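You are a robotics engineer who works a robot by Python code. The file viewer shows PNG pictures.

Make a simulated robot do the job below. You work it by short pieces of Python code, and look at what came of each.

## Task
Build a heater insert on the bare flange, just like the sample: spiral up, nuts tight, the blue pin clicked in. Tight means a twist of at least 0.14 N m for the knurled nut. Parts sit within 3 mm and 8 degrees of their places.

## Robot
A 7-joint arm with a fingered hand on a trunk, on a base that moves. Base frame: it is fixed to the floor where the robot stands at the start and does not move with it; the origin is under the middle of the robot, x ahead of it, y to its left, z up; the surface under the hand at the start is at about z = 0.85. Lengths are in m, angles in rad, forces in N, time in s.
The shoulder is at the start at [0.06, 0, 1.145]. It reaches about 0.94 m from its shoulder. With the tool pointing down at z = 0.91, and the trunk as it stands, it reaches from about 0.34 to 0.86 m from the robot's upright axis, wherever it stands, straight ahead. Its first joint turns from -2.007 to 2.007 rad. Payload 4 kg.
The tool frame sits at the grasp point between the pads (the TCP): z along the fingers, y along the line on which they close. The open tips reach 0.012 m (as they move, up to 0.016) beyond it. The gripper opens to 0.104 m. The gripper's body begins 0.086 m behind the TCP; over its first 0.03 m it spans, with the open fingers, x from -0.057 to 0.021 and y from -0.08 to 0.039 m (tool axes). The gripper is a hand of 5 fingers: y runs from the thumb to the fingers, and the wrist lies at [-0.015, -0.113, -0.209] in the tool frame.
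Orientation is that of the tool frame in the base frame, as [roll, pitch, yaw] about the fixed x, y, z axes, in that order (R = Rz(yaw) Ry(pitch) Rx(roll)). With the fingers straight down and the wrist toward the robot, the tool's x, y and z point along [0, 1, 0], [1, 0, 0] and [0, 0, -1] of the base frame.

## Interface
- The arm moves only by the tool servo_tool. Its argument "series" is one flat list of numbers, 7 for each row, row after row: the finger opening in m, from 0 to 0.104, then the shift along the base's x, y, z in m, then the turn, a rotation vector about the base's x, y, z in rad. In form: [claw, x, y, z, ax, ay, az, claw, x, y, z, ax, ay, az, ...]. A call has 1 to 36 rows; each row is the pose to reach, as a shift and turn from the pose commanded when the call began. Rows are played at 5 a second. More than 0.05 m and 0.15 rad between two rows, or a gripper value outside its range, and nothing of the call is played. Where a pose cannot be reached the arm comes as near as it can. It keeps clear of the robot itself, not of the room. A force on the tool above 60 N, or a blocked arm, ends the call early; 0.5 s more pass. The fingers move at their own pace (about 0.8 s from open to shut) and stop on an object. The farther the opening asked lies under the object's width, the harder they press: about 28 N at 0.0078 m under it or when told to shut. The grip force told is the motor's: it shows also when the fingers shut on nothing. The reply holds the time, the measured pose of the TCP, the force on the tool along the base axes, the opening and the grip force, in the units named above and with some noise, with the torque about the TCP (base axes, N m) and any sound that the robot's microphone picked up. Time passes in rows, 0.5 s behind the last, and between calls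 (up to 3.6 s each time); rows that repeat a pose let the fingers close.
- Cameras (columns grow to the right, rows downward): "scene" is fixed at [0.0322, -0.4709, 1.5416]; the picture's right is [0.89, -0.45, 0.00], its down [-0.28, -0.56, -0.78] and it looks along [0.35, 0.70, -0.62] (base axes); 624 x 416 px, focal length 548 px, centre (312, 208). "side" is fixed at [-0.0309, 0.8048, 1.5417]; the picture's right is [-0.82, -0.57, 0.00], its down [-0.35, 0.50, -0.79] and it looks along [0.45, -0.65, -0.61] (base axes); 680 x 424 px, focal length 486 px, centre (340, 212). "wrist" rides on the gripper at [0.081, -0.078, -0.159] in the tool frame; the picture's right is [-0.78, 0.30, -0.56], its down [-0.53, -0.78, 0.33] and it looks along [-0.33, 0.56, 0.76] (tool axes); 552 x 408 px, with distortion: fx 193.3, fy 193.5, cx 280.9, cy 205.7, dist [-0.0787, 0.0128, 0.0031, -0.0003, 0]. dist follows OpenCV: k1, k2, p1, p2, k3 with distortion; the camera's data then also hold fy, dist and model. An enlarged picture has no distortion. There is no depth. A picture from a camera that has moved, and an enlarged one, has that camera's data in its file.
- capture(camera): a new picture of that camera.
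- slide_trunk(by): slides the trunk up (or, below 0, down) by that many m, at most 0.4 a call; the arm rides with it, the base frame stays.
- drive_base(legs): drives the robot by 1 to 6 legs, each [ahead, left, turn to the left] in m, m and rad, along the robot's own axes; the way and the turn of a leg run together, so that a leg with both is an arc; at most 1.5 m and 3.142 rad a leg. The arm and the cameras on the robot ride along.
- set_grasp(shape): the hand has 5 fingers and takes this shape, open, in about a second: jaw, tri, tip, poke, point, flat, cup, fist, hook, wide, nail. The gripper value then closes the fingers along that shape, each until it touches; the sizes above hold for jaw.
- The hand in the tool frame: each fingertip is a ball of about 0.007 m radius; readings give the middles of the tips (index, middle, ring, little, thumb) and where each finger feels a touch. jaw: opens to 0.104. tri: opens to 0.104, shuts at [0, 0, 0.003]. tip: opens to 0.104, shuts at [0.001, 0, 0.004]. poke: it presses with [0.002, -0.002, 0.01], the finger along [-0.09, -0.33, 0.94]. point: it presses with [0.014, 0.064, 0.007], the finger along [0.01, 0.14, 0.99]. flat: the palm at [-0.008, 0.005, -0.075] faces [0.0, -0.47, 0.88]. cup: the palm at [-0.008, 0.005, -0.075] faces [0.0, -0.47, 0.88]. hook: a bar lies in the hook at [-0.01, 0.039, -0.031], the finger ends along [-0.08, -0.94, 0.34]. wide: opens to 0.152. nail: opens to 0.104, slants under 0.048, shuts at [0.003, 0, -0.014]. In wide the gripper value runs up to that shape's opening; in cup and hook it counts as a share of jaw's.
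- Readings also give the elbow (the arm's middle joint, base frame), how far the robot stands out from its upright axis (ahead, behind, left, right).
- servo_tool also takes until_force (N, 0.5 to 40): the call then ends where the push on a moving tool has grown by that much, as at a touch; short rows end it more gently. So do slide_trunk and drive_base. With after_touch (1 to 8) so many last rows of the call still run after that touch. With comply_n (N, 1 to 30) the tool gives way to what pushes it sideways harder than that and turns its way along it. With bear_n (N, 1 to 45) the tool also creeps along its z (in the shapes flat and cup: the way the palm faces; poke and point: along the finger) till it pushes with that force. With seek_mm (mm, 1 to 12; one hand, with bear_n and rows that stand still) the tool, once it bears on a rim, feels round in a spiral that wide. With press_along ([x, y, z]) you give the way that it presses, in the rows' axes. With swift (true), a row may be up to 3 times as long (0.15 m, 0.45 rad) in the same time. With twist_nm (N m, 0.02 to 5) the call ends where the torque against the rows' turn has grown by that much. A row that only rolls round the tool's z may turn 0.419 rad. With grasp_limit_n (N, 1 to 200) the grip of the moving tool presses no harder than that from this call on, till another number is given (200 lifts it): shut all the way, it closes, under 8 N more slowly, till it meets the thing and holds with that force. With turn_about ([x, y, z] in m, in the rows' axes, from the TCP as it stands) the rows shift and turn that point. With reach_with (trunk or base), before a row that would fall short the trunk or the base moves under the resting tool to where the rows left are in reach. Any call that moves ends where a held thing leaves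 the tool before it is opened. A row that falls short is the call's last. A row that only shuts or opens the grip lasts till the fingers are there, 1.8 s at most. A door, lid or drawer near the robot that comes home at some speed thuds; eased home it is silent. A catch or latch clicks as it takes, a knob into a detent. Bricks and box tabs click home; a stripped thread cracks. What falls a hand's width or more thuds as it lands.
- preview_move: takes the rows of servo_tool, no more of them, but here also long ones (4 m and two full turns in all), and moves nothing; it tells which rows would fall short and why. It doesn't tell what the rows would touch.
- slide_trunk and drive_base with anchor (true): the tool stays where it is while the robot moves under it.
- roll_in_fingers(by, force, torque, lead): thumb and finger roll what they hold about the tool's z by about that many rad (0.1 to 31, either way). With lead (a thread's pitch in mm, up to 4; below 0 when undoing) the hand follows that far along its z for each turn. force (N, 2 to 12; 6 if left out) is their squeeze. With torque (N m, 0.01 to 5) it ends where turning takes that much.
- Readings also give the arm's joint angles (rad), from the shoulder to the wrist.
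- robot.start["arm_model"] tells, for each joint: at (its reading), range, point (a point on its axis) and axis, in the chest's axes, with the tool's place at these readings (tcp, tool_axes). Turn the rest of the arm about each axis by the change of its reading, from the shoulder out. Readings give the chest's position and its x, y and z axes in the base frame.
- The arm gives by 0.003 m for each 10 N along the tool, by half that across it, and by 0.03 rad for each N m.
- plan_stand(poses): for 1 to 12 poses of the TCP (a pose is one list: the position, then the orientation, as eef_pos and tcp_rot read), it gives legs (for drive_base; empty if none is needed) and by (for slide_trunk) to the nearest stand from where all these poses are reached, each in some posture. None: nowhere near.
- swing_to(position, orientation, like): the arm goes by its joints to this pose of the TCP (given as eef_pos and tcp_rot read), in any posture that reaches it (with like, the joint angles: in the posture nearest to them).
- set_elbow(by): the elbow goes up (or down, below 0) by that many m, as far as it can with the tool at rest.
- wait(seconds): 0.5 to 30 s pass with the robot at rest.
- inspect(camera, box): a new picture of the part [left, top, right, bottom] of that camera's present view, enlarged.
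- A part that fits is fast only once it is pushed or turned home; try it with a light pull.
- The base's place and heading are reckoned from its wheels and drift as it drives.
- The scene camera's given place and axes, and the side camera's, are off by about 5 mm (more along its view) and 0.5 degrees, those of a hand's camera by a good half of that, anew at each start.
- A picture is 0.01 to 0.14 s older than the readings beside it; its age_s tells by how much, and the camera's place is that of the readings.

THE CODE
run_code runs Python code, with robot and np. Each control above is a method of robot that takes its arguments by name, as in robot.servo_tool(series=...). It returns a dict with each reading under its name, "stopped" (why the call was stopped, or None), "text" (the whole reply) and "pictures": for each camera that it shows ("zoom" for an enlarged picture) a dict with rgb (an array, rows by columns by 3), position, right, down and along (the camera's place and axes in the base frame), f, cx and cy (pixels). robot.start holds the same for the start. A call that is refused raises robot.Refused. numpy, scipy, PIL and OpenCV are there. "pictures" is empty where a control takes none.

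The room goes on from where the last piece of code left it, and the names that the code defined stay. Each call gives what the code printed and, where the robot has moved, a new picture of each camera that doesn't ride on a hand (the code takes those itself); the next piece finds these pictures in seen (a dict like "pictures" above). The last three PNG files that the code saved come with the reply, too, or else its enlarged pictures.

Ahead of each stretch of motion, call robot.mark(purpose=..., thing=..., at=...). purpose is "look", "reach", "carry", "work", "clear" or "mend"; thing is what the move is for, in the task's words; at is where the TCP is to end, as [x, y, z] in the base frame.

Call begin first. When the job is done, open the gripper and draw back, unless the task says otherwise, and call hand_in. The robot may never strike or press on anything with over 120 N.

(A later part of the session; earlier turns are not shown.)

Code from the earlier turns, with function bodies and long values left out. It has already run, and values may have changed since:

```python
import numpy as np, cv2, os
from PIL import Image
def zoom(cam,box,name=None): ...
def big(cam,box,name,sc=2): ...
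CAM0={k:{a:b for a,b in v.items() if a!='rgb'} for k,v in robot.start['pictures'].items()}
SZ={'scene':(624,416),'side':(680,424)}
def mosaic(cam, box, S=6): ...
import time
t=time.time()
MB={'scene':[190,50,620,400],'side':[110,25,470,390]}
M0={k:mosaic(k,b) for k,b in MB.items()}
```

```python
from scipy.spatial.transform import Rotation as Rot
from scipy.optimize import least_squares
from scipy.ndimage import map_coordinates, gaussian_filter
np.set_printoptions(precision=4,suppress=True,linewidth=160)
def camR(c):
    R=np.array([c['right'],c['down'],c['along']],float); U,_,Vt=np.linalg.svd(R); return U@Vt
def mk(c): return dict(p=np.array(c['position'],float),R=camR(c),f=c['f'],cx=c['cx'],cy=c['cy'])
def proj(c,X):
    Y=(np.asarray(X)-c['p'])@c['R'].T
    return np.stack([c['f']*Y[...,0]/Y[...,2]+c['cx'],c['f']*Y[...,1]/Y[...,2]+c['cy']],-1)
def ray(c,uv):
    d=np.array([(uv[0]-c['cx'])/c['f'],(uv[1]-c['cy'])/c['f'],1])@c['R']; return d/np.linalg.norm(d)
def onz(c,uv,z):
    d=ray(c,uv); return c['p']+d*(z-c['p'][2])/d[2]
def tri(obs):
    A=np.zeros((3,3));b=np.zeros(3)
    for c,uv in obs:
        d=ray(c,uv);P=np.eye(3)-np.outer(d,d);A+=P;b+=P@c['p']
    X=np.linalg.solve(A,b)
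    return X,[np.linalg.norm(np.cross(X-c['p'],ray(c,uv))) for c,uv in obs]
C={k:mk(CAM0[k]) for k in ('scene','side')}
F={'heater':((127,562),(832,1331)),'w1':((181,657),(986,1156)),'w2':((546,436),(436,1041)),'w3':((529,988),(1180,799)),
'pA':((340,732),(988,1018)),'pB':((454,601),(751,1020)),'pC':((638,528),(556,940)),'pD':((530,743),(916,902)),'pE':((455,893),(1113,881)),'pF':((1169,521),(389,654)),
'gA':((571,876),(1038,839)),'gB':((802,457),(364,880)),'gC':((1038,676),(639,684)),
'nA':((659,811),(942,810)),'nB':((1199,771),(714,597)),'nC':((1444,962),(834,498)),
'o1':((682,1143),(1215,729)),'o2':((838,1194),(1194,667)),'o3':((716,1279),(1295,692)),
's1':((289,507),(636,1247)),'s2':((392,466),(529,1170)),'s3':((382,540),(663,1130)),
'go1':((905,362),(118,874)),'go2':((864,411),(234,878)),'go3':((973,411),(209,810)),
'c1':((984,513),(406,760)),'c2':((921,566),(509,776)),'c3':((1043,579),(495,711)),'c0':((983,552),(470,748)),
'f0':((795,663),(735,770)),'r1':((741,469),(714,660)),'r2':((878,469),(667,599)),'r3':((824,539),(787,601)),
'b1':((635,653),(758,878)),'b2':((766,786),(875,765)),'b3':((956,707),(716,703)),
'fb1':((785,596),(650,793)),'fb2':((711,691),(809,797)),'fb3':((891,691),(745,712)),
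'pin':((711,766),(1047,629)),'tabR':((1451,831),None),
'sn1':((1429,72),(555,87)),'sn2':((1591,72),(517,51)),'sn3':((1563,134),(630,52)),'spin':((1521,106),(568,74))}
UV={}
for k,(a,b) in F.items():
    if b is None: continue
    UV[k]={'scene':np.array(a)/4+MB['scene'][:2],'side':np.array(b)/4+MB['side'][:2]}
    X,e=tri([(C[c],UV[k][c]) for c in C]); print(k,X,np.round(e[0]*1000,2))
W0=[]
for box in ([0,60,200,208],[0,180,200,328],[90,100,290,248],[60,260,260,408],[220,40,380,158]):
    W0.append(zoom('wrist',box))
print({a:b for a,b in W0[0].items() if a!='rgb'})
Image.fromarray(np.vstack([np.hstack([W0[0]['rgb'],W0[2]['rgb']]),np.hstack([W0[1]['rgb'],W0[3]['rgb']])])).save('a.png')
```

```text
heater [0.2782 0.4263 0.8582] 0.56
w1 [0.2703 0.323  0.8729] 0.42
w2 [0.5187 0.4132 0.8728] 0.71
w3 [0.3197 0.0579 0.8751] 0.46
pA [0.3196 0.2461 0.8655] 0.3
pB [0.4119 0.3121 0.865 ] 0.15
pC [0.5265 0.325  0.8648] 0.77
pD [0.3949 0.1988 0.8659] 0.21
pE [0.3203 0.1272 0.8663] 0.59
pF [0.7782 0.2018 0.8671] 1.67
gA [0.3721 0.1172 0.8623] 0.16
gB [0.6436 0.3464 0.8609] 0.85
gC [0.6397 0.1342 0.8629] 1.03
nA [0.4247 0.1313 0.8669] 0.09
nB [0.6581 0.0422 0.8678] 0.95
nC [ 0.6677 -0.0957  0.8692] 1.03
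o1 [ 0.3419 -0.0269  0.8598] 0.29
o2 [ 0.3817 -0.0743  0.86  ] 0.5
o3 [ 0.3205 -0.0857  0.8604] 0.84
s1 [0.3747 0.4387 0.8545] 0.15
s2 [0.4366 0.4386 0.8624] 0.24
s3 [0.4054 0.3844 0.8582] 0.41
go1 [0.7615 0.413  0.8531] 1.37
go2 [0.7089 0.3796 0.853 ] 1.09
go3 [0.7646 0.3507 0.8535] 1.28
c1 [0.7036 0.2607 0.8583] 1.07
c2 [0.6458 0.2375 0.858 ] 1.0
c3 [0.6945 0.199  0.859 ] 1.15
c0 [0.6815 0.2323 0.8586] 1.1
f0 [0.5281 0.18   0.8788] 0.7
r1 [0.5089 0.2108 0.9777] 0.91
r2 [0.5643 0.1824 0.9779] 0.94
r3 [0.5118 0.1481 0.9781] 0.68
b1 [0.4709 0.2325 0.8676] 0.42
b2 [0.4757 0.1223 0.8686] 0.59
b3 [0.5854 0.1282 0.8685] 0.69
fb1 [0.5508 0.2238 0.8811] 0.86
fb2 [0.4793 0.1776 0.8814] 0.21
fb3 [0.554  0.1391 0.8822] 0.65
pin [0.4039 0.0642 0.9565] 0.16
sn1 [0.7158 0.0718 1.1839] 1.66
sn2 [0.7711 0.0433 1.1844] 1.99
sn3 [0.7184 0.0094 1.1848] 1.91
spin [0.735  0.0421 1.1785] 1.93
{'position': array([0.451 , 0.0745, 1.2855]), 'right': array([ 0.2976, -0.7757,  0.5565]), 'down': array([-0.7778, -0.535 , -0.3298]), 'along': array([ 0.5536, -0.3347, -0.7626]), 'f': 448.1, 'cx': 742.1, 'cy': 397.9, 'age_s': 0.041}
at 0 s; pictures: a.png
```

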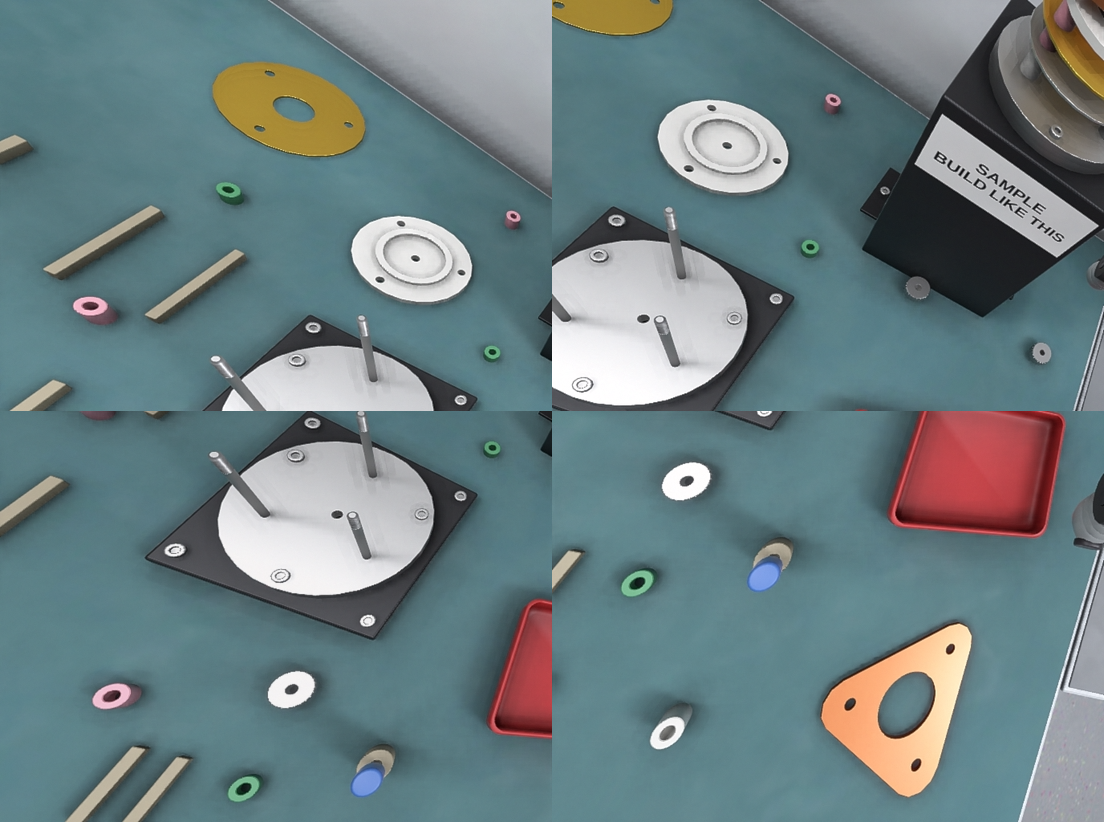

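```python
COR={k:np.zeros(6) for k in ('scene','side','wrist')}
def cor(c,d):
    o=dict(c); o['R']=Rot.from_rotvec(d[3:]).as_matrix()@c['R']; o['p']=c['p']+c['R'].T@d[:3]; return o
class Im:
    def __init__(s,name,rgb,c0):
        s.name=name; s.rgb=rgb; s.c0=c0; s._g=None
    @property
    def c(s): return cor(s.c0,COR[s.name])
    @property
    def g(s):
        if s._g is None: s._g=cv2.GaussianBlur(s.rgb.astype(np.float32),(0,0),0.7)
        return s._g
    def samp(s,uv):
        uv=np.asarray(uv,np.float32); sh=uv.shape[:-1]; uv=uv.reshape(-1,2)
        return np.stack([map_coordinates(s.g[...,i],[uv[:,1]-.5,uv[:,0]-.5],order=1,mode='nearest') for i in range(3)],-1).reshape(*sh,3)
    def inside(s,X,m=10):
        uv=proj(s.c,X); return m<uv[0]<s.rgb.shape[1]-m and m<uv[1]<s.rgb.shape[0]-m
def mos_im(k,img,box,S=6):
    c=mk(CAM0[k]); c['f']*=S; c['cx']=(c['cx']-box[0])*S; c['cy']=(c['cy']-box[1])*S; return Im(k,img,c)
I0={k:mos_im(k,M0[k],MB[k]) for k in M0}
def basis(n):
    n=np.array(n,float); n/=np.linalg.norm(n); a=np.array([1.,0,0])-n*n[0]; a/=np.linalg.norm(a); return a,np.cross(n,a),n
def circ(X,r,n=(0,0,1),N=48,a0=0,a1=2*np.pi):
    a,b,_=basis(n); t=np.linspace(a0,a1,N,endpoint=False); return np.asarray(X)+r*(np.outer(np.cos(t),a)+np.outer(np.sin(t),b))
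def edges(im,uv,nr,w):
    ts=np.arange(-w,w+.01,0.25)
    P=im.samp(uv[:,None,:]+ts[None,:,None]*nr[:,None,:])
    G=np.linalg.norm(P[:,4:]-P[:,:-4],axis=-1); tt=ts[2:-2]
    Gw=G*np.exp(-0.5*(tt/(w*0.9))**2)
    i=np.clip(Gw.argmax(1),1,len(tt)-2); k=np.arange(len(uv))
    a,b,c=G[k,i-1],G[k,i],G[k,i+1]; d=np.clip(0.5*(a-c)/np.minimum(a-2*b+c,-1e-6),-1,1)
    return tt[i]+d*0.25,b
def nrm(uv):
    t=np.roll(uv,-1,0)-np.roll(uv,1,0); t/=np.linalg.norm(t,axis=1)[:,None]; n=np.c_[t[:,1],-t[:,0]]
    return n*np.sign(((uv-uv.mean(0))*n).sum())
def fitc(im,X,r,n=(0,0,1),uv0=None,ws=(4,3,2),fixr=False):
    c=im.c; u0=proj(c,X); off=np.zeros(2) if uv0 is None else np.array(uv0)-u0
    for w in ws:
        uv=proj(c,circ(X,r,n))+off; nr=nrm(uv); d,s=edges(im,uv,nr,w)
        dr=((proj(c,circ(X,r+1e-3,n))+off-uv)*nr).sum(1)
        A=np.c_[nr,dr*(0 if fixr else 1)]; w0=np.minimum(s/np.median(s),1); wt=w0.copy()
        for _ in range(6):
            x=np.linalg.lstsq(A*wt[:,None],d*wt,rcond=None)[0]; e=d-A@x; wt=w0/np.sqrt(1+(e/0.4)**2)
        off+=x[:2]; r+=x[2]*1e-3
    return u0+off,r,np.median(abs(e))
P0={k:tri([(C[c],UV[k][c]) for c in C])[0] for k in UV}
rad={'w':.0024,'p':.0024,'g':.0024,'n':.0026,'o':.003,'s':.003,'c':.003,'f':.003}
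OBS={}
for k in UV:
    if k[0] in 'rb' or k in('pin','spin') or k[:2] in('sn','fb'): continue
    r=rad.get(k[0],.003); out=[]
    for cn in C:
        if k=='pF' and cn=='scene': continue
        u,rr,e=fitc(I0[cn],P0[k],r,uv0=(UV[k][cn]-MB[cn][:2])*6)
        OBS.setdefault(k,[]).append((I0[cn],u)); out+= [cn,np.round(u-(UV[k][cn]-MB[cn][:2])*6,1),round(rr*1000,2),round(e,2)]
        if k[0] in 'wpg' and k[:2]!='go':
            u2,rr,e=fitc(I0[cn],P0[k],.0057,uv0=u); out+=['| out',np.round(u2-u,1),round(rr*1000,2),round(e,2)]
    print(k,*out)
```

```text
heater scene [0.2 2.7] 3.64 0.37 side [0.7 0.2] 3.07 0.23
w1 scene [-0.1  0.3] 2.86 0.15 | out [0.1 0.1] 6.53 0.18 side [0.8 0.7] 2.96 0.15 | out [ 0.  -0.1] 6.5 0.11
w2 scene [0.1 0.2] 2.89 0.21 | out [0.1 0.1] 6.5 0.14 side [-0.3  1.6] 2.98 0.16 | out [-0.1  0.1] 6.51 0.17
w3 scene [ 0.7 -0.4] 2.92 0.15 | out [-0.1  0. ] 6.46 0.16 side [ 1.  -0.4] 2.94 0.1 | out [-0.1  0.1] 6.52 0.13
pA scene [-0.1  0.2] 2.9 0.16 | out [-0.1  0.1] 6.46 0.13 side [1.1 0.3] 3.01 0.18 | out [-0.   0.2] 6.48 0.15
pB scene [ 0.2 -0.3] 2.9 0.14 | out [-0.1  0.1] 6.47 0.15 side [0.1 0.4] 2.99 0.19 | out [-0.1  0. ] 6.51 0.14
pC scene [ 1.4 -1.3] 2.91 0.18 | out [-0.1  0.1] 6.48 0.14 side [-0.2 -0.3] 2.98 0.18 | out [0. 0.] 6.47 0.18
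pD scene [1.1 0.6] 2.9 0.13 | out [-0.  0.] 6.47 0.14 side [ 0.2 -1.4] 2.93 0.15 | out [-0. -0.] 6.47 0.15
pE scene [0.6 0.8] 2.92 0.13 | out [0.  0.1] 6.45 0.15 side [ 1.2 -1.6] 2.96 0.16 | out [-0.  0.] 6.47 0.15
pF side [0.3 0.3] 2.95 0.2 | out [0.1 0.1] 6.47 0.22
gA scene [ 0.6 -0.5] 2.94 0.17 | out [0.1 0.1] 6.38 0.24 side [ 1.2 -0.9] 2.96 0.16 | out [ 0. -0.] 6.37 0.25
gB scene [ 1.  -0.5] 2.87 0.22 | out [-0.2 -0. ] 6.44 0.27 side [-1.  -0.7] 2.99 0.23 | out [0.1 0.1] 6.43 0.29
gC scene [1.  0.1] 2.92 0.17 | out [0.1 0.2] 6.35 0.32 side [0.8 0.3] 2.92 0.17 | out [0.6 3.1] 4.93 0.62
nA scene [-0.  1.] 2.86 0.26 side [1.2 0.8] 2.95 0.25
nB scene [-0.9  0.5] 2.74 0.15 side [0.8 1.4] 2.53 0.18
nC scene [0.6 0.9] 2.8 0.2 side [1.1 0.8] 2.63 0.25
o1 scene [1.2 0.8] 3.08 0.16 side [1.3 1.1] 2.97 0.17
o2 scene [1.  0.6] 3.04 0.19 side [ 0.1 -0.2] 2.94 0.17
o3 scene [0.6 0.6] 3.08 0.18 side [-0.2  0.5] 2.99 0.15
s1 scene [-0.3  0.8] 3.01 0.34 side [-0.4 -0.3] 3.15 0.29
s2 scene [0. 1.] 3.07 0.31 side [0.3 0.1] 3.13 0.31
s3 scene [ 0.1 -0.5] 3.01 0.32 side [1.  0.4] 3.16 0.29
go1 scene [0.7 0. ] 2.98 0.16 side [0.4 0.8] 3.01 0.21
go2 scene [1.5 0.3] 2.95 0.15 side [ 0.5 -0.9] 3.01 0.2
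go3 scene [-0.   0.6] 2.98 0.2 side [1.  0.9] 3.02 0.16
c1 scene [0.8 0.6] 2.9 0.28 side [0.  0.4] 2.97 0.13
c2 scene [ 1.4 -0.2] 3.01 0.17 side [ 0.3 -0.4] 2.97 0.17
c3 scene [1.3 1.2] 3.0 0.13 side [0.5 1. ] 3.0 0.14
c0 scene [0.4 0.8] 3.18 0.15 side [0.5 1.1] 3.19 0.07
f0 scene [0.8 0.4] 2.95 0.14 side [0.4 1.3] 2.88 0.18
at 0 s; pictures: none, as the robot has not moved
```

```python
SZ['wrist']=(552,408)
LAST=robot.start
def rd(r,k):
    return np.array(r[k],float)
def Rtool(r): return Rot.from_euler('xyz',r['tcp_rot']).as_matrix()
_w=CAM0['wrist']; _Rt=Rtool(robot.start); _pt=rd(robot.start,'eef_pos')
WM=dict(p=_Rt.T@(_w['position']-_pt),R=camR(_w)@_Rt); print(WM)
def wcam(p,R): return dict(p=p+R@WM['p'],R=WM['R']@R.T,f=193.3,cx=280.9,cy=205.7)
def wpix(c,X):
    Y=c['R']@(np.asarray(X)-c['p']); x,y=Y[0]/Y[2],Y[1]/Y[2]; r2=x*x+y*y
    k1,k2,p1,p2,_=_w['dist']; s=1+k1*r2+k2*r2*r2
    return np.array([193.3*(x*s+2*p1*x*y+p2*(r2+2*x*x))+280.9,193.5*(y*s+p1*(r2+2*y*y)+2*p2*x*y)+205.7]),Y[2]
def look(cam,X,S=6):
    W,H=SZ[cam]
    if cam=='wrist':
        uv,dep=wpix(cor(wcam(rd(LAST,'eef_pos'),Rtool(LAST)),COR['wrist']),X)
        if dep<0.02 or not(0<uv[0]<W and 0<uv[1]<H): return None
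    else: uv=proj(cor(C[cam],COR[cam]),X)
    w,h=W/S,H/S; x0=float(np.clip(uv[0]-w/2,0,W-w)); y0=float(np.clip(uv[1]-h/2,0,H-h))
    p=zoom(cam,[x0,y0,x0+w,y0+h]); return Im(cam,p['rgb'],mk(p))
def crop(im,uv,hw=60,sc=3,marks=()):
    M=np.array([[1/sc,0,uv[0]-hw+0.5/sc-.5],[0,1/sc,uv[1]-hw+0.5/sc-.5]])
    o=cv2.warpAffine(im.rgb,M,(int(2*hw*sc),int(2*hw*sc)),flags=cv2.INTER_CUBIC|cv2.WARP_INVERSE_MAP)
    for m in marks:
        for q in np.atleast_2d(m):
            x,y=(q-np.array(uv)+hw)*sc-.5
            if abs(x)<1e4 and abs(y)<1e4: cv2.circle(o,(int(round(x*16)),int(round(y*16))),16,(255,0,0),-1,cv2.LINE_AA,4)
    return o
def sheet(L,name,n=4):
    h=max(a.shape[0] for a in L); w=max(a.shape[1] for a in L); rows=(len(L)+n-1)//n
    o=np.zeros((rows*h,min(n,len(L))*w,3),np.uint8)
    for i,a in enumerate(L): o[i//n*h:i//n*h+a.shape[0],i%n*w:i%n*w+a.shape[1]]=a
    Image.fromarray(o).save(name)
WI={};L=[]
for k in P0:
    im=look('wrist',P0[k])
    if im is None or not im.inside(P0[k],20): continue
    WI[k]=im; u=proj(im.c,P0[k]); o=crop(im,u,50,2,[u]); cv2.putText(o,k,(3,15),0,.6,(255,255,0),1); L.append(o)
sheet(L,'a.png',7); print(list(WI)); print([ (im.c0['p'],im.c0['f']) for im in list(WI.values())[:4]])
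```

```text
{'p': array([ 0.0816, -0.0783, -0.1593]), 'R': array([[-0.7763,  0.2966, -0.5562],
       [-0.5345, -0.7774,  0.3316],
       [-0.334 ,  0.5547,  0.762 ]])}
['w3', 'pC', 'pD', 'pE', 'pF', 'gA', 'gB', 'gC', 'nA', 'nB', 'nC', 'o1', 'o2', 'o3', 'go1', 'go2', 'go3', 'c1', 'c2', 'c3', 'c0', 'f0', 'r1', 'r2', 'r3', 'b1', 'b2', 'b3', 'fb1', 'fb2', 'fb3', 'pin', 'sn1', 'sn2', 'sn3', 'spin']
[(array([0.451 , 0.0745, 1.2855]), 958.4), (array([0.451 , 0.0745, 1.2855]), 914.9), (array([0.451 , 0.0745, 1.2855]), 932.8), (array([0.451 , 0.0745, 1.2855]), 970.8)]
at 0 s; pictures: a.png
```

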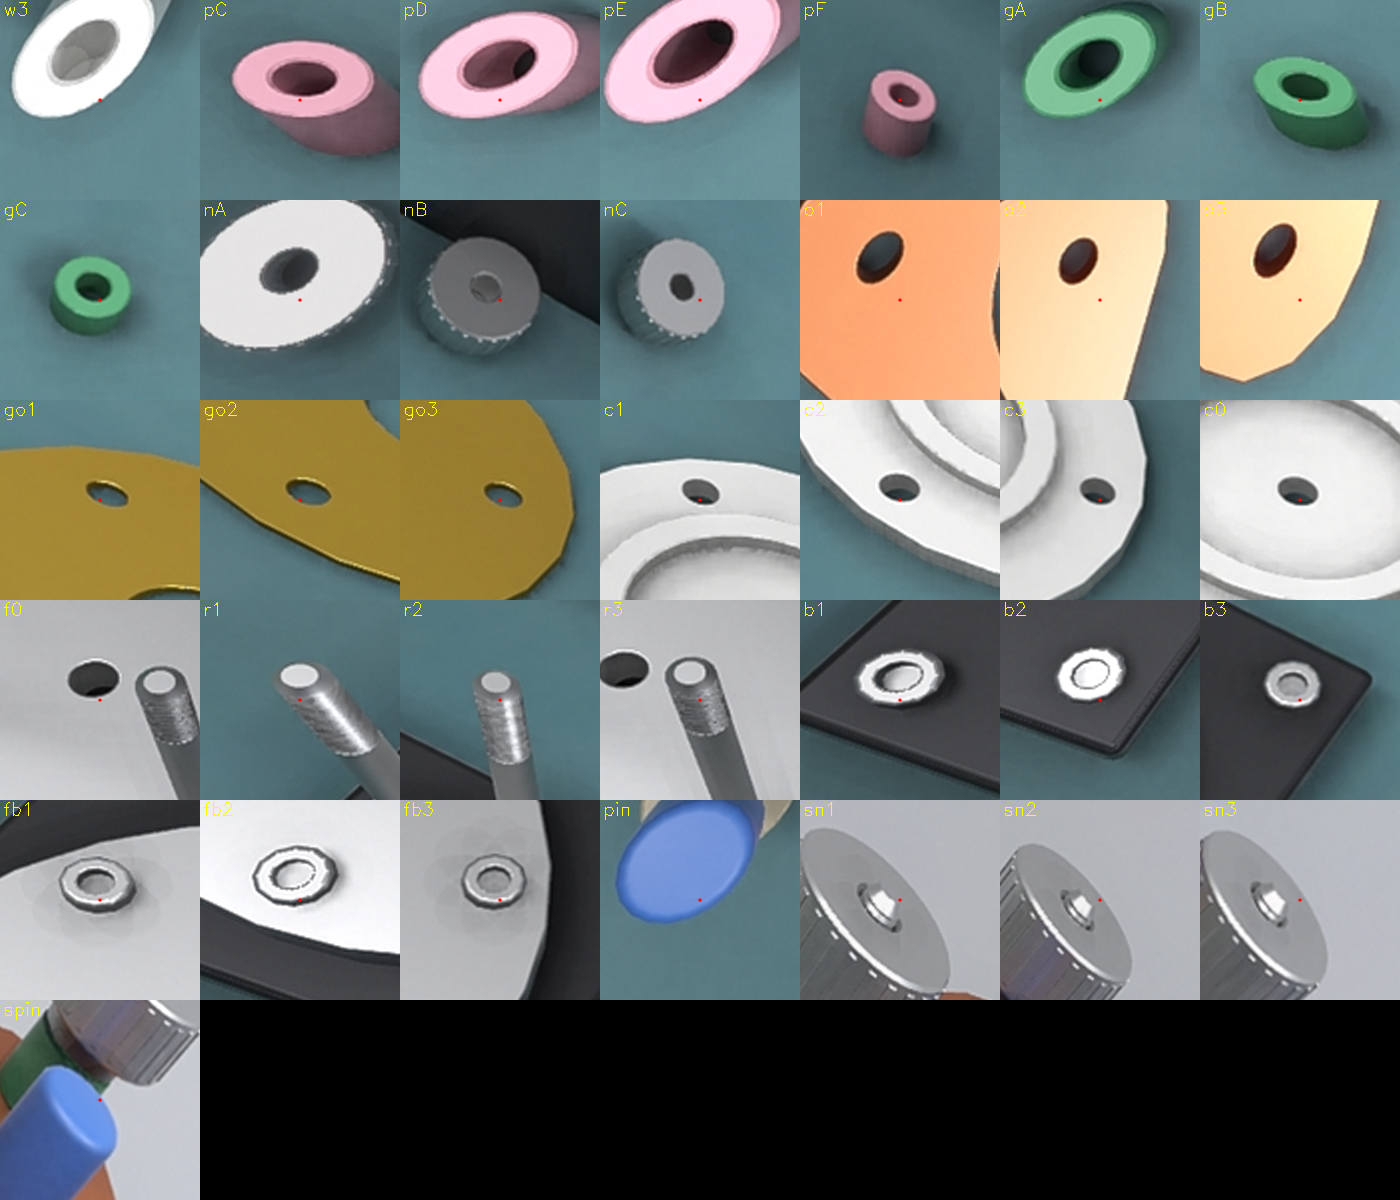

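```python
names=list(WI)
pick={'w3':(84,52),'pC':(303,78),'pD':(497,65),'pE':(693,53),'pF':(904,95),'gA':(1087,64),'gB':(1305,86),'gC':(92,286),'nA':(289,270),'nB':(485,286),'nC':(681,286),
'o1':(880,257),'o2':(1078,260),'o3':(1275,250),'go1':(106,493),'go2':(308,491),'go3':(503,494),'c1':(700,491),'c2':(899,487),'c3':(1097,490),'c0':(1297,491),'f0':(93,678),
'r1':(293,676),'r2':(497,682),'r3':(689,672),'sn1':(883,899),'sn2':(1084,903),'sn3':(1275,899)}
for k,q in pick.items():
    i=names.index(k); im=WI[k]; u=proj(im.c,P0[k])+(np.array(q)-[i%7*200+100,i//7*200+100])/2
    if k[:2]=='sn':
        u2=u; OBS[k]=[(I0[cn],(UV[k][cn]-MB[cn][:2])*6) for cn in C]+[(im,u2)]; continue
    u2,rr,e=fitc(im,P0[k],.0013 if k[0]=='r' else .0029,uv0=u,ws=(3,2,2))
    print(k,np.round(u2-u,1),round(rr*1000,2),round(e,2))
    OBS.setdefault(k,[]).append((im,u2))
L=[]
for k in ('r1','r2','r3','sn1','sn2','sn3'):
    for cn in C:
        u=(UV[k][cn]-MB[cn][:2])*6; L.append(crop(I0[cn],u,20,7,[u]))
sheet(L,'a.png',4)
```

```text
w3 [ 0.2 -0.9] 2.94 0.14
pC [0.6 0.5] 2.96 0.16
pD [ 1.4 -0.3] 2.95 0.15
pE [ 0.5 -0.8] 2.92 0.17
pF [-0.   0.1] 2.97 0.16
gA [1.8 0. ] 3.0 0.23
gB [0.1 0.6] 2.95 0.15
gC [0.7 0.4] 2.98 0.15
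nA [0.2 0.4] 3.14 0.16
nB [0.4 1.7] 3.0 0.21
nC [0.5 0.5] 2.96 0.17
o1 [0.2 0.1] 3.14 0.15
o2 [0.2 0.4] 3.13 0.15
o3 [0.2 0.2] 3.13 0.17
go1 [0.7 0.8] 3.06 0.17
go2 [0.2 0.6] 3.06 0.18
go3 [0.2 0.7] 3.07 0.17
c1 [0.5 0.5] 3.02 0.14
c2 [0.3 0.3] 3.01 0.09
c3 [0.5 0.7] 3.01 0.13
c0 [0.5 0.1] 3.23 0.15
f0 [0.3 0.8] 3.01 0.15
r1 [ 3.2 -0.2] 1.47 0.15
r2 [-0.6  0.2] 1.47 0.13
r3 [0.4 0.4] 1.46 0.16
at 0 s; pictures: a.png
```

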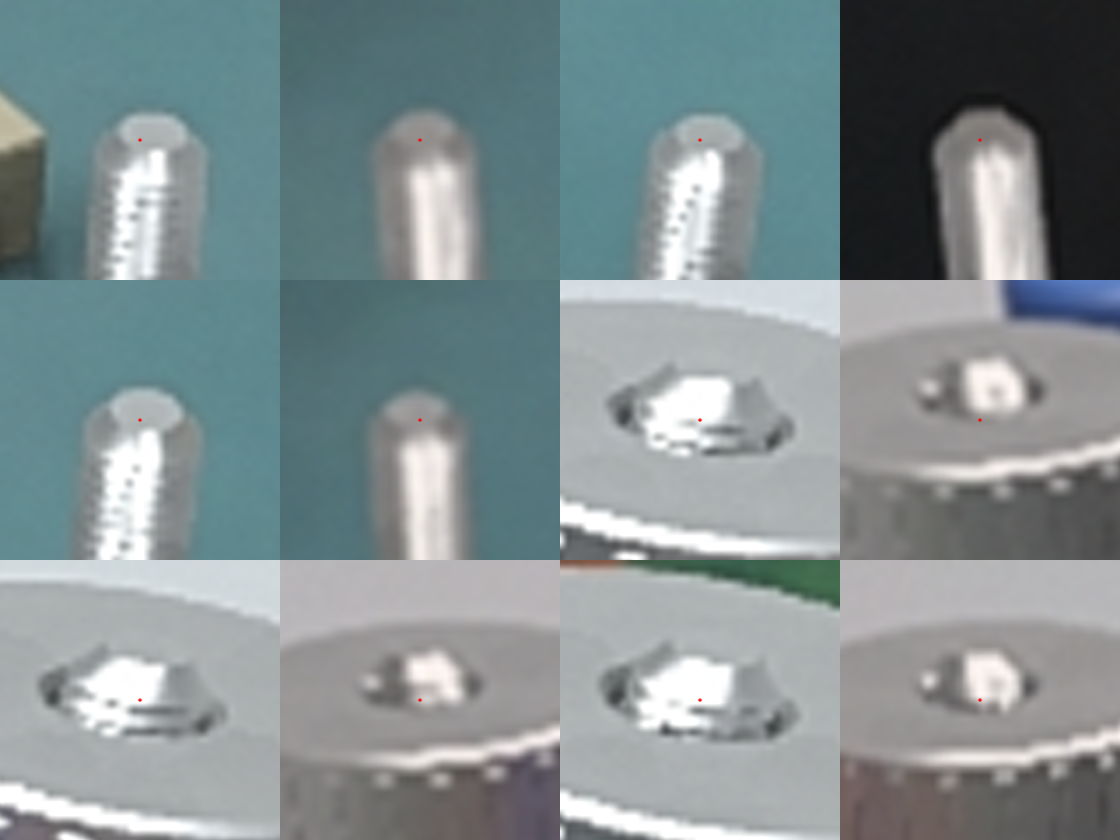

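```python
rp={'r1':((153,133),(421,130)),'r2':((709,134),(981,128)),'r3':((147,411),(418,409))}
ctr={'r1':((140,140),(420,140)),'r2':((700,140),(980,140)),'r3':((140,420),(420,420))}
for k in rp:
    OBS[k]=[o for o in OBS[k] if o[0].name=='wrist']
    for j,cn in enumerate(C):
        OBS[k].append((I0[cn],(UV[k][cn]-MB[cn][:2])*6+(np.array(rp[k][j])-ctr[k][j])/7))
# sample nuts: centre of the top face by circle fit
sg={'sn1':((700,412),(980,392)),'sn2':((133,700),(420,688)),'sn3':((698,700),(980,687))}
sc={'sn1':((700,420),(980,420)),'sn2':((140,700),(420,700)),'sn3':((700,700),(980,700))}
for k in sg:
    o=[]
    for j,cn in enumerate(C):
        u=(UV[k][cn]-MB[cn][:2])*6+(np.array(sg[k][j])-sc[k][j])/7
        u2,rr,e=fitc(I0[cn],P0[k],.0105,uv0=u,ws=(4,3,2)); print(k,cn,np.round(u2-u,1),rr,e); o.append((I0[cn],u2))
    im,u=OBS[k][-1]; u=u+[-2,3]; u2,rr,e=fitc(im,P0[k],.0105,uv0=u,ws=(5,3,2)); print(k,'wrist',np.round(u2-u,1),rr,e); o.append((im,u2))
    OBS[k]=o
OBS['heater']=[]
for cn in C:
    u2,rr,e=fitc(I0[cn],P0['heater'],.0195,uv0=(UV['heater'][cn]-MB[cn][:2])*6,ws=(5,3,2)); print('heater',cn,u2-(UV['heater'][cn]-MB[cn][:2])*6,rr,e)
    OBS['heater'].append((I0[cn],u2))
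GROUPS=[['w1','w2','w3'],['pA','pB','pC','pD','pE','pF'],['gA','gB','gC'],['nA','nB','nC'],['o1','o2','o3'],['go1','go2','go3'],['c1','c2','c3'],['r1','r2','r3'],['sn1','sn2','sn3']]
EXTRA=[]   # functions of (COR,P) giving residuals
def bundle(skip=('heater',),verbose=True):
    ks=[k for k in OBS if k not in skip]; cams=list(COR)
    def unpack(x): return {c:x[6*i:6*i+6] for i,c in enumerate(cams)},{k:x[18+3*i:21+3*i] for i,k in enumerate(ks)}
    def res(x):
        D,P=unpack(x); r=[]; cc={}
        for k in ks:
            for im,u in OBS[k]:
                if id(im) not in cc: cc[id(im)]=cor(im.c0,D[im.name])
                r+=list((proj(cc[id(im)],P[k])-u)/(0.8 if k[:2]=='sn' else 0.4))
        for g in GROUPS:
            z=np.array([P[k][2] for k in g]); r+=list((z-z.mean())/1e-4)
        for c in cams:
            s=0.6 if c=='wrist' else 1
            r+=list(D[c][:3]/(s*np.array([.003,.003,.005])))+list(D[c][3:]/(s*.005))
        for f in EXTRA: r+=list(f(D,P))
        return np.array(r)
    x0=np.r_[np.concatenate([COR[c] for c in cams]),np.concatenate([PP.get(k,P0.get(k)) for k in ks])]
    s=least_squares(res,x0,loss='soft_l1',f_scale=2.0,x_scale=1e-3)
    D,P=unpack(s.x); COR.update({c:D[c].copy() for c in D}); PP.update({k:P[k].copy() for k in P})
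    if verbose:
        for c in cams: print(c,COR[c][:3]*1000,np.degrees(COR[c][3:]))
        for k in ks: print(k,PP[k],[round(float(np.linalg.norm(proj(im.c,PP[k])-u)),1) for im,u in OBS[k]])
    return s
PP={}
s=bundle(skip=())
cov=np.linalg.inv(s.jac.T@s.jac); print('sd of a point mm',np.sqrt(np.diag(cov))[18+3*5:21+3*5]*1000)
```

```text
sn1 scene [-0.7  2.1] 0.01101032969801128 0.26307060339183197
sn1 side [0.3 1.1] 0.01122483762959039 0.33784216845102844
sn1 wrist [-0.8  2.8] 0.01096320247525978 0.434443513229749
sn2 scene [-0.8  1.4] 0.011012114714702122 0.28202475493318335
sn2 side [0.5 0.8] 0.011221739403820909 0.25016909078179794
sn2 wrist [-2.4  1.6] 0.011124731223972211 0.4941772770065216
sn3 scene [-0.4  1.3] 0.011029889924660126 0.355140233555164
sn3 side [-0.3  0.9] 0.011132083241619383 0.3117653860436681
sn3 wrist [-1.9  1.2] 0.011051434785219165 0.480822815585378
heater scene [-1.152   1.1443] 0.018257061358167882 0.3562277988566759
heater side [1.8146 0.3539] 0.01914075092684697 0.4526036954918785
scene [-2.1087  1.3871 -1.3149] [-0.1474 -0.1065 -0.083 ]
side [-0.9605  0.7464  4.1202] [ 0.1858  0.1952 -0.1391]
wrist [ 0.5295 -0.6297 -1.0793] [-0.0487  0.0352  0.1478]
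heater [0.2793 0.4303 0.8573] [0.4, 0.3]
w1 [0.2719 0.3275 0.8712] [0.1, 0.1]
w2 [0.5208 0.4173 0.8712] [0.1, 0.0]
w3 [0.322  0.0624 0.8712] [0.1, 0.0, 0.0]
pA [0.3213 0.2507 0.8632] [0.0, 0.0]
pB [0.4139 0.3165 0.8632] [0.1, 0.1]
pC [0.5292 0.329  0.8632] [0.1, 0.1, 0.1]
pD [0.3973 0.2028 0.8632] [0.0, 0.1, 0.0]
pE [0.3225 0.1313 0.8632] [0.0, 0.0, 0.0]
pF [0.7834 0.2043 0.8632] [0.1, 0.1]
gA [0.3744 0.1214 0.8591] [0.2, 0.1, 0.2]
gB [0.6468 0.3502 0.8591] [0.0, 0.1, 0.1]
gC [0.6431 0.1377 0.8591] [0.1, 0.2, 0.2]
nA [0.427  0.1356 0.8632] [0.1, 0.2, 0.2]
nB [0.6615 0.0458 0.8631] [0.2, 0.3, 0.5]
nC [ 0.6721 -0.093   0.8632] [0.1, 0.1, 0.0]
o1 [ 0.3445 -0.0228  0.8543] [0.1, 0.0, 0.1]
o2 [ 0.3849 -0.0705  0.8543] [0.0, 0.1, 0.1]
o3 [ 0.3234 -0.0816  0.8543] [0.1, 0.0, 0.0]
s1 [0.3764 0.4427 0.8535] [0.1, 0.1]
s2 [0.4384 0.4424 0.8612] [0.1, 0.1]
s3 [0.4071 0.3885 0.857 ] [0.3, 0.2]
go1 [0.7647 0.4164 0.8512] [0.1, 0.1, 0.1]
go2 [0.7122 0.3827 0.8512] [0.1, 0.1, 0.1]
go3 [0.7676 0.354  0.8512] [0.1, 0.1, 0.0]
c1 [0.7071 0.2642 0.8553] [0.1, 0.0, 0.1]
c2 [0.6491 0.2411 0.8553] [0.1, 0.0, 0.1]
c3 [0.6982 0.2024 0.8553] [0.1, 0.1, 0.1]
c0 [0.6847 0.2359 0.8553] [0.0, 0.1, 0.1]
f0 [0.5309 0.1841 0.8753] [0.1, 0.1, 0.1]
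r1 [0.5115 0.2145 0.9756] [0.0, 0.1, 0.1]
r2 [0.567  0.1859 0.9756] [0.1, 0.1, 0.1]
r3 [0.5145 0.1521 0.9756] [0.1, 0.1, 0.2]
sn1 [0.7187 0.0741 1.1815] [0.1, 0.1, 0.1]
sn2 [0.7743 0.0455 1.1815] [0.2, 0.2, 0.2]
sn3 [0.7218 0.0117 1.1815] [0.1, 0.2, 0.2]
sd of a point mm [1.7728 1.8602 2.6275]
at 0 s; pictures: none, as the robot has not moved
```

```python
SC=np.mean([PP[k] for k in('sn1','sn2','sn3')],0); print(SC)
def overlay(im,curves,center,hw,sc):
    return crop(im,proj(im.c,center),hw,sc,[proj(im.c,cv) for cv in curves])
# height ticks on the nearest rod in each camera (front edge of the spacer)
L=[]
for cn,k in (('scene','sn3'),('side','sn1')):
    im=I0[cn]; X=PP[k]; d=im.c['p']-X; d[2]=0; d/=np.linalg.norm(d)
    u0=proj(im.c,[SC[0],SC[1],1.125]); hw=260; sc=2
    o=crop(im,u0,hw,sc)
    for z in np.arange(1.07,1.19,.005):
        q=(proj(im.c,np.r_[X[:2],z]+d*.0065)-u0+hw)*sc
        cv2.line(o,(int(q[0]-6),int(q[1])),(int(q[0]+6),int(q[1])),(255,0,0),1); cv2.putText(o,'%.0f'%(z*1000),(int(q[0]+10),int(q[1]+4)),0,.4,(255,0,0),1)
    L.append(o)
sheet(L,'a.png',2)
for nm,ks,r in (('gold',['go1','go2','go3'],.045),('carrier',['c1','c2','c3'],.043),('silver',['s1','s2','s3'],.044)):
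    Q=np.array([PP[k] for k in ks]); X=Q.mean(0); n=np.cross(Q[1]-Q[0],Q[2]-Q[0]); n*=np.sign(n[2])/np.linalg.norm(n)
    print(nm,X,n,[round(np.linalg.norm(q-X)*1000,2) for q in Q],[round(np.degrees(np.arctan2(*(q-X)[1::-1])),1) for q in Q])
    for cn in C:
        u,rr,e=fitc(I0[cn],X,r,n,ws=(10,5,3,2)); print('  ',cn,u-proj(I0[cn].c,X),rr,e)
        if nm!='carrier':
            u,rr,e=fitc(I0[cn],X,.012,n,ws=(6,3,2)); print('     hole',cn,u-proj(I0[cn].c,X),rr,e)
for nm,ks in (('orange',['o1','o2','o3']),('rods',['r1','r2','r3'])):
    Q=np.array([PP[k] for k in ks]); X=Q.mean(0)
    print(nm,X,[round(np.linalg.norm(q-X)*1000,2) for q in Q],[round(np.degrees(np.arctan2(*(q-X)[1::-1])),1) for q in Q])
```

```text
[0.7383 0.0438 1.1815]
gold [0.7481 0.3844 0.8512] [ 0.     -0.0003  1.    ] [np.float64(36.02), np.float64(36.03), np.float64(36.03)] [np.float64(62.6), np.float64(-177.4), np.float64(-57.4)]
   scene [0.1347 0.0688] 0.047619609011244575 0.12364084458150984
     hole scene [0.0453 0.0707] 0.013068618270461605 0.17798574169618592
   side [0.1052 0.1303] 0.04765297287686023 0.17376870282856602
     hole side [0.1186 0.1555] 0.013080065934118099 0.20707059216901758
carrier [0.6848 0.2359 0.8553] [-0.0001 -0.0001  1.    ] [np.float64(36.05), np.float64(36.05), np.float64(36.06)] [np.float64(51.8), np.float64(171.8), np.float64(-68.2)]
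   scene [-0.0229  0.093 ] 0.043756920871018 0.3869624513874902
   side [-0.0729  0.0267] 0.043790495337115806 0.2837705605196661
silver [0.4073 0.4245 0.8573] [-0.1229 -0.0062  0.9924] [np.float64(36.01), np.float64(36.04), np.float64(36.04)] [np.float64(149.5), np.float64(29.9), np.float64(-90.3)]
   scene [0.5295 0.1215] 0.047763609307140596 0.32930911543121266
     hole scene [0.2482 0.2606] 0.01303886990970666 0.17455003413415926
   side [-0.4563 -0.0258] 0.04768939001161125 0.5915357707587876
     hole side [-0.0894  0.0037] 0.013074924828542082 0.14282242417343152
orange [ 0.3509 -0.0583  0.8543] [np.float64(36.05), np.float64(36.06), np.float64(36.05)] [np.float64(100.2), np.float64(-19.8), np.float64(-139.8)]
rods [0.531  0.1842 0.9756] [np.float64(36.07), np.float64(36.06), np.float64(36.09)] [np.float64(122.7), np.float64(2.8), np.float64(-117.2)]
at 0 s; pictures: none, as the robot has not moved
```

View /workdir/runs/start0/a.png

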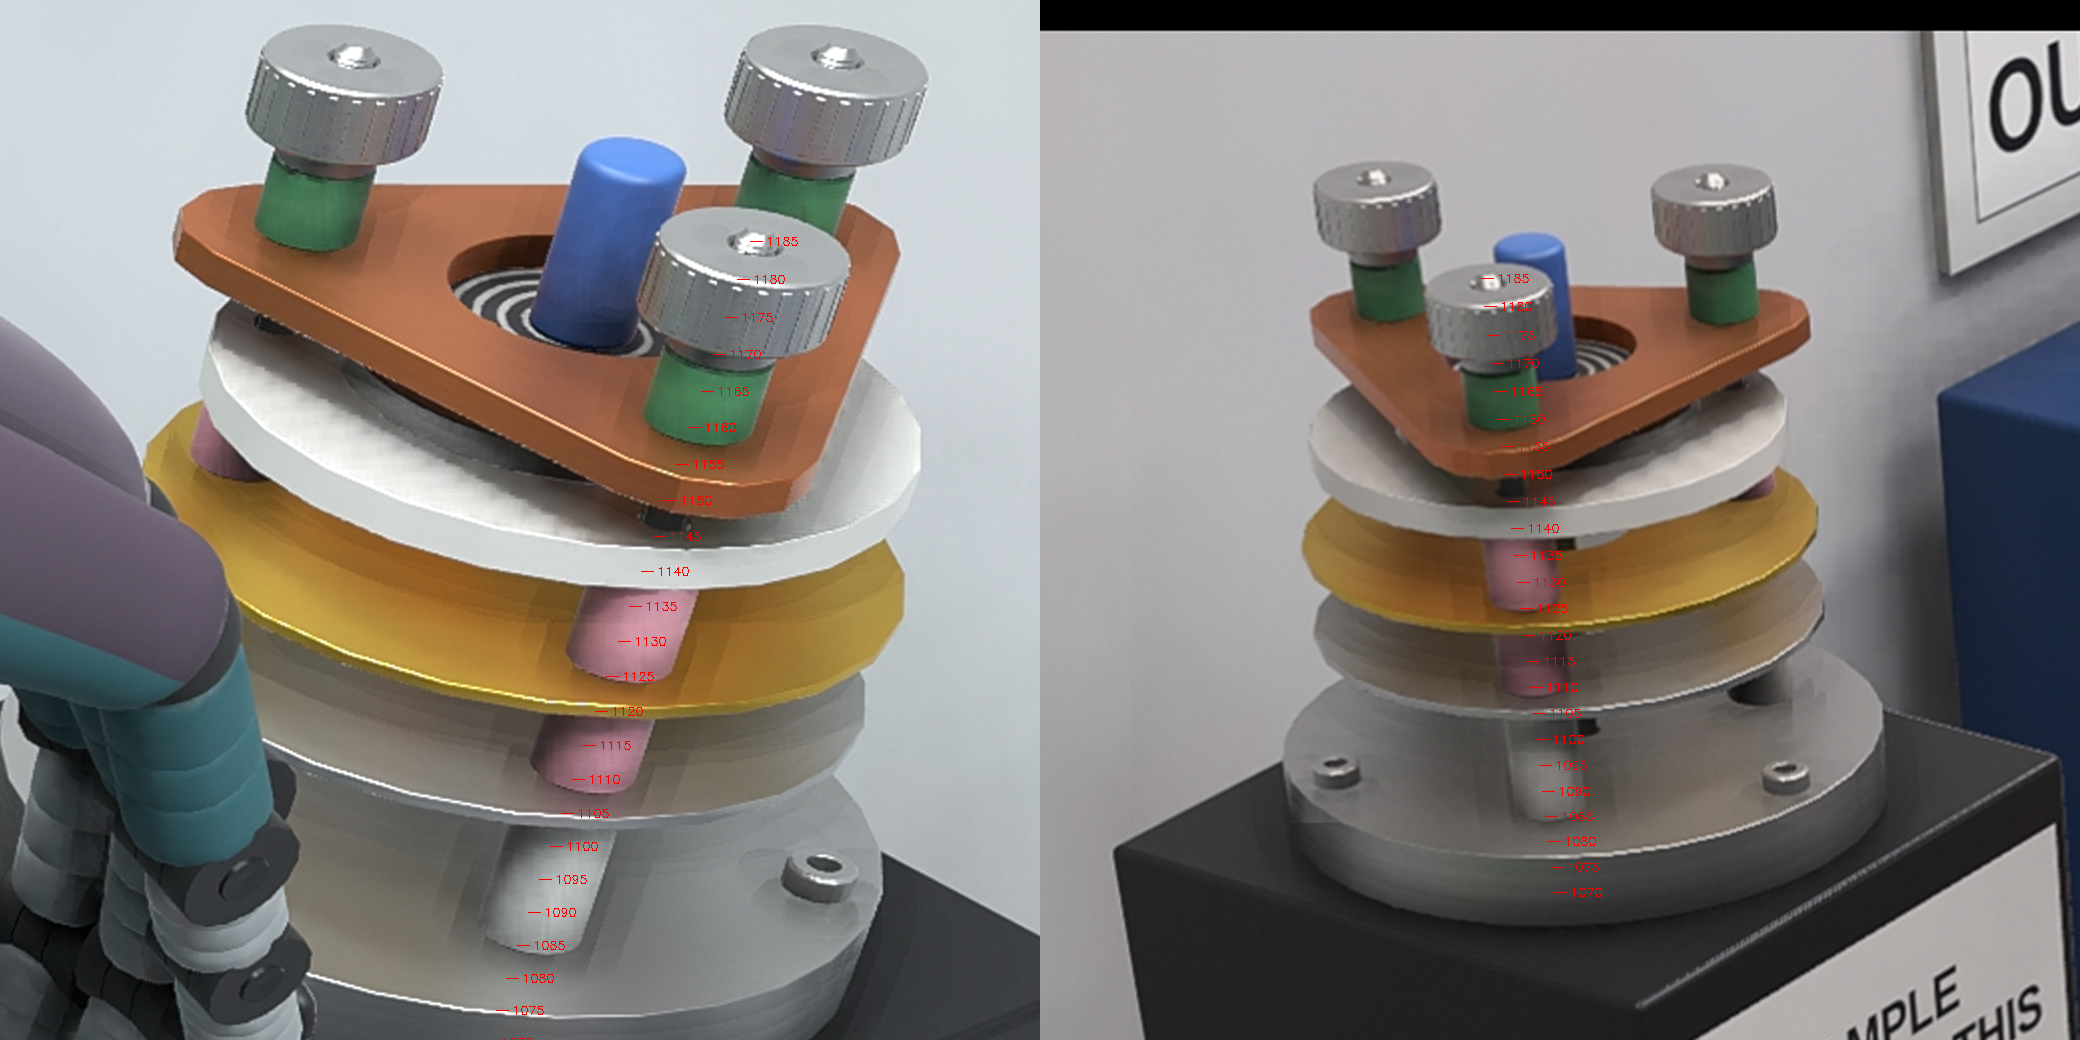

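```python
ZT=0.8492
def tipsW(r): return rd(r,'eef_pos')+rd(r,'fingertips')@Rtool(r).T
def sph(im,X,r=.007): return circ(X,r,im.c['p']-X,N=36)
L=[]
T=tipsW(LAST)
for i in (4,0):
    for cn in ('scene','side','wrist'):
        im=look(cn,T[i]); dist=np.linalg.norm(im.c['p']-T[i]); hw=im.c['f']*.03/dist*(1.3 if cn=='wrist' else 1)
        L.append(overlay(im,[sph(im,t) for t in T],T[i],hw,250/hw))
sheet(L,'a.png',3)
big('side',[305,0,418,95],'b.png')
```

```text
at 0 s; pictures: a.png, b.png
```

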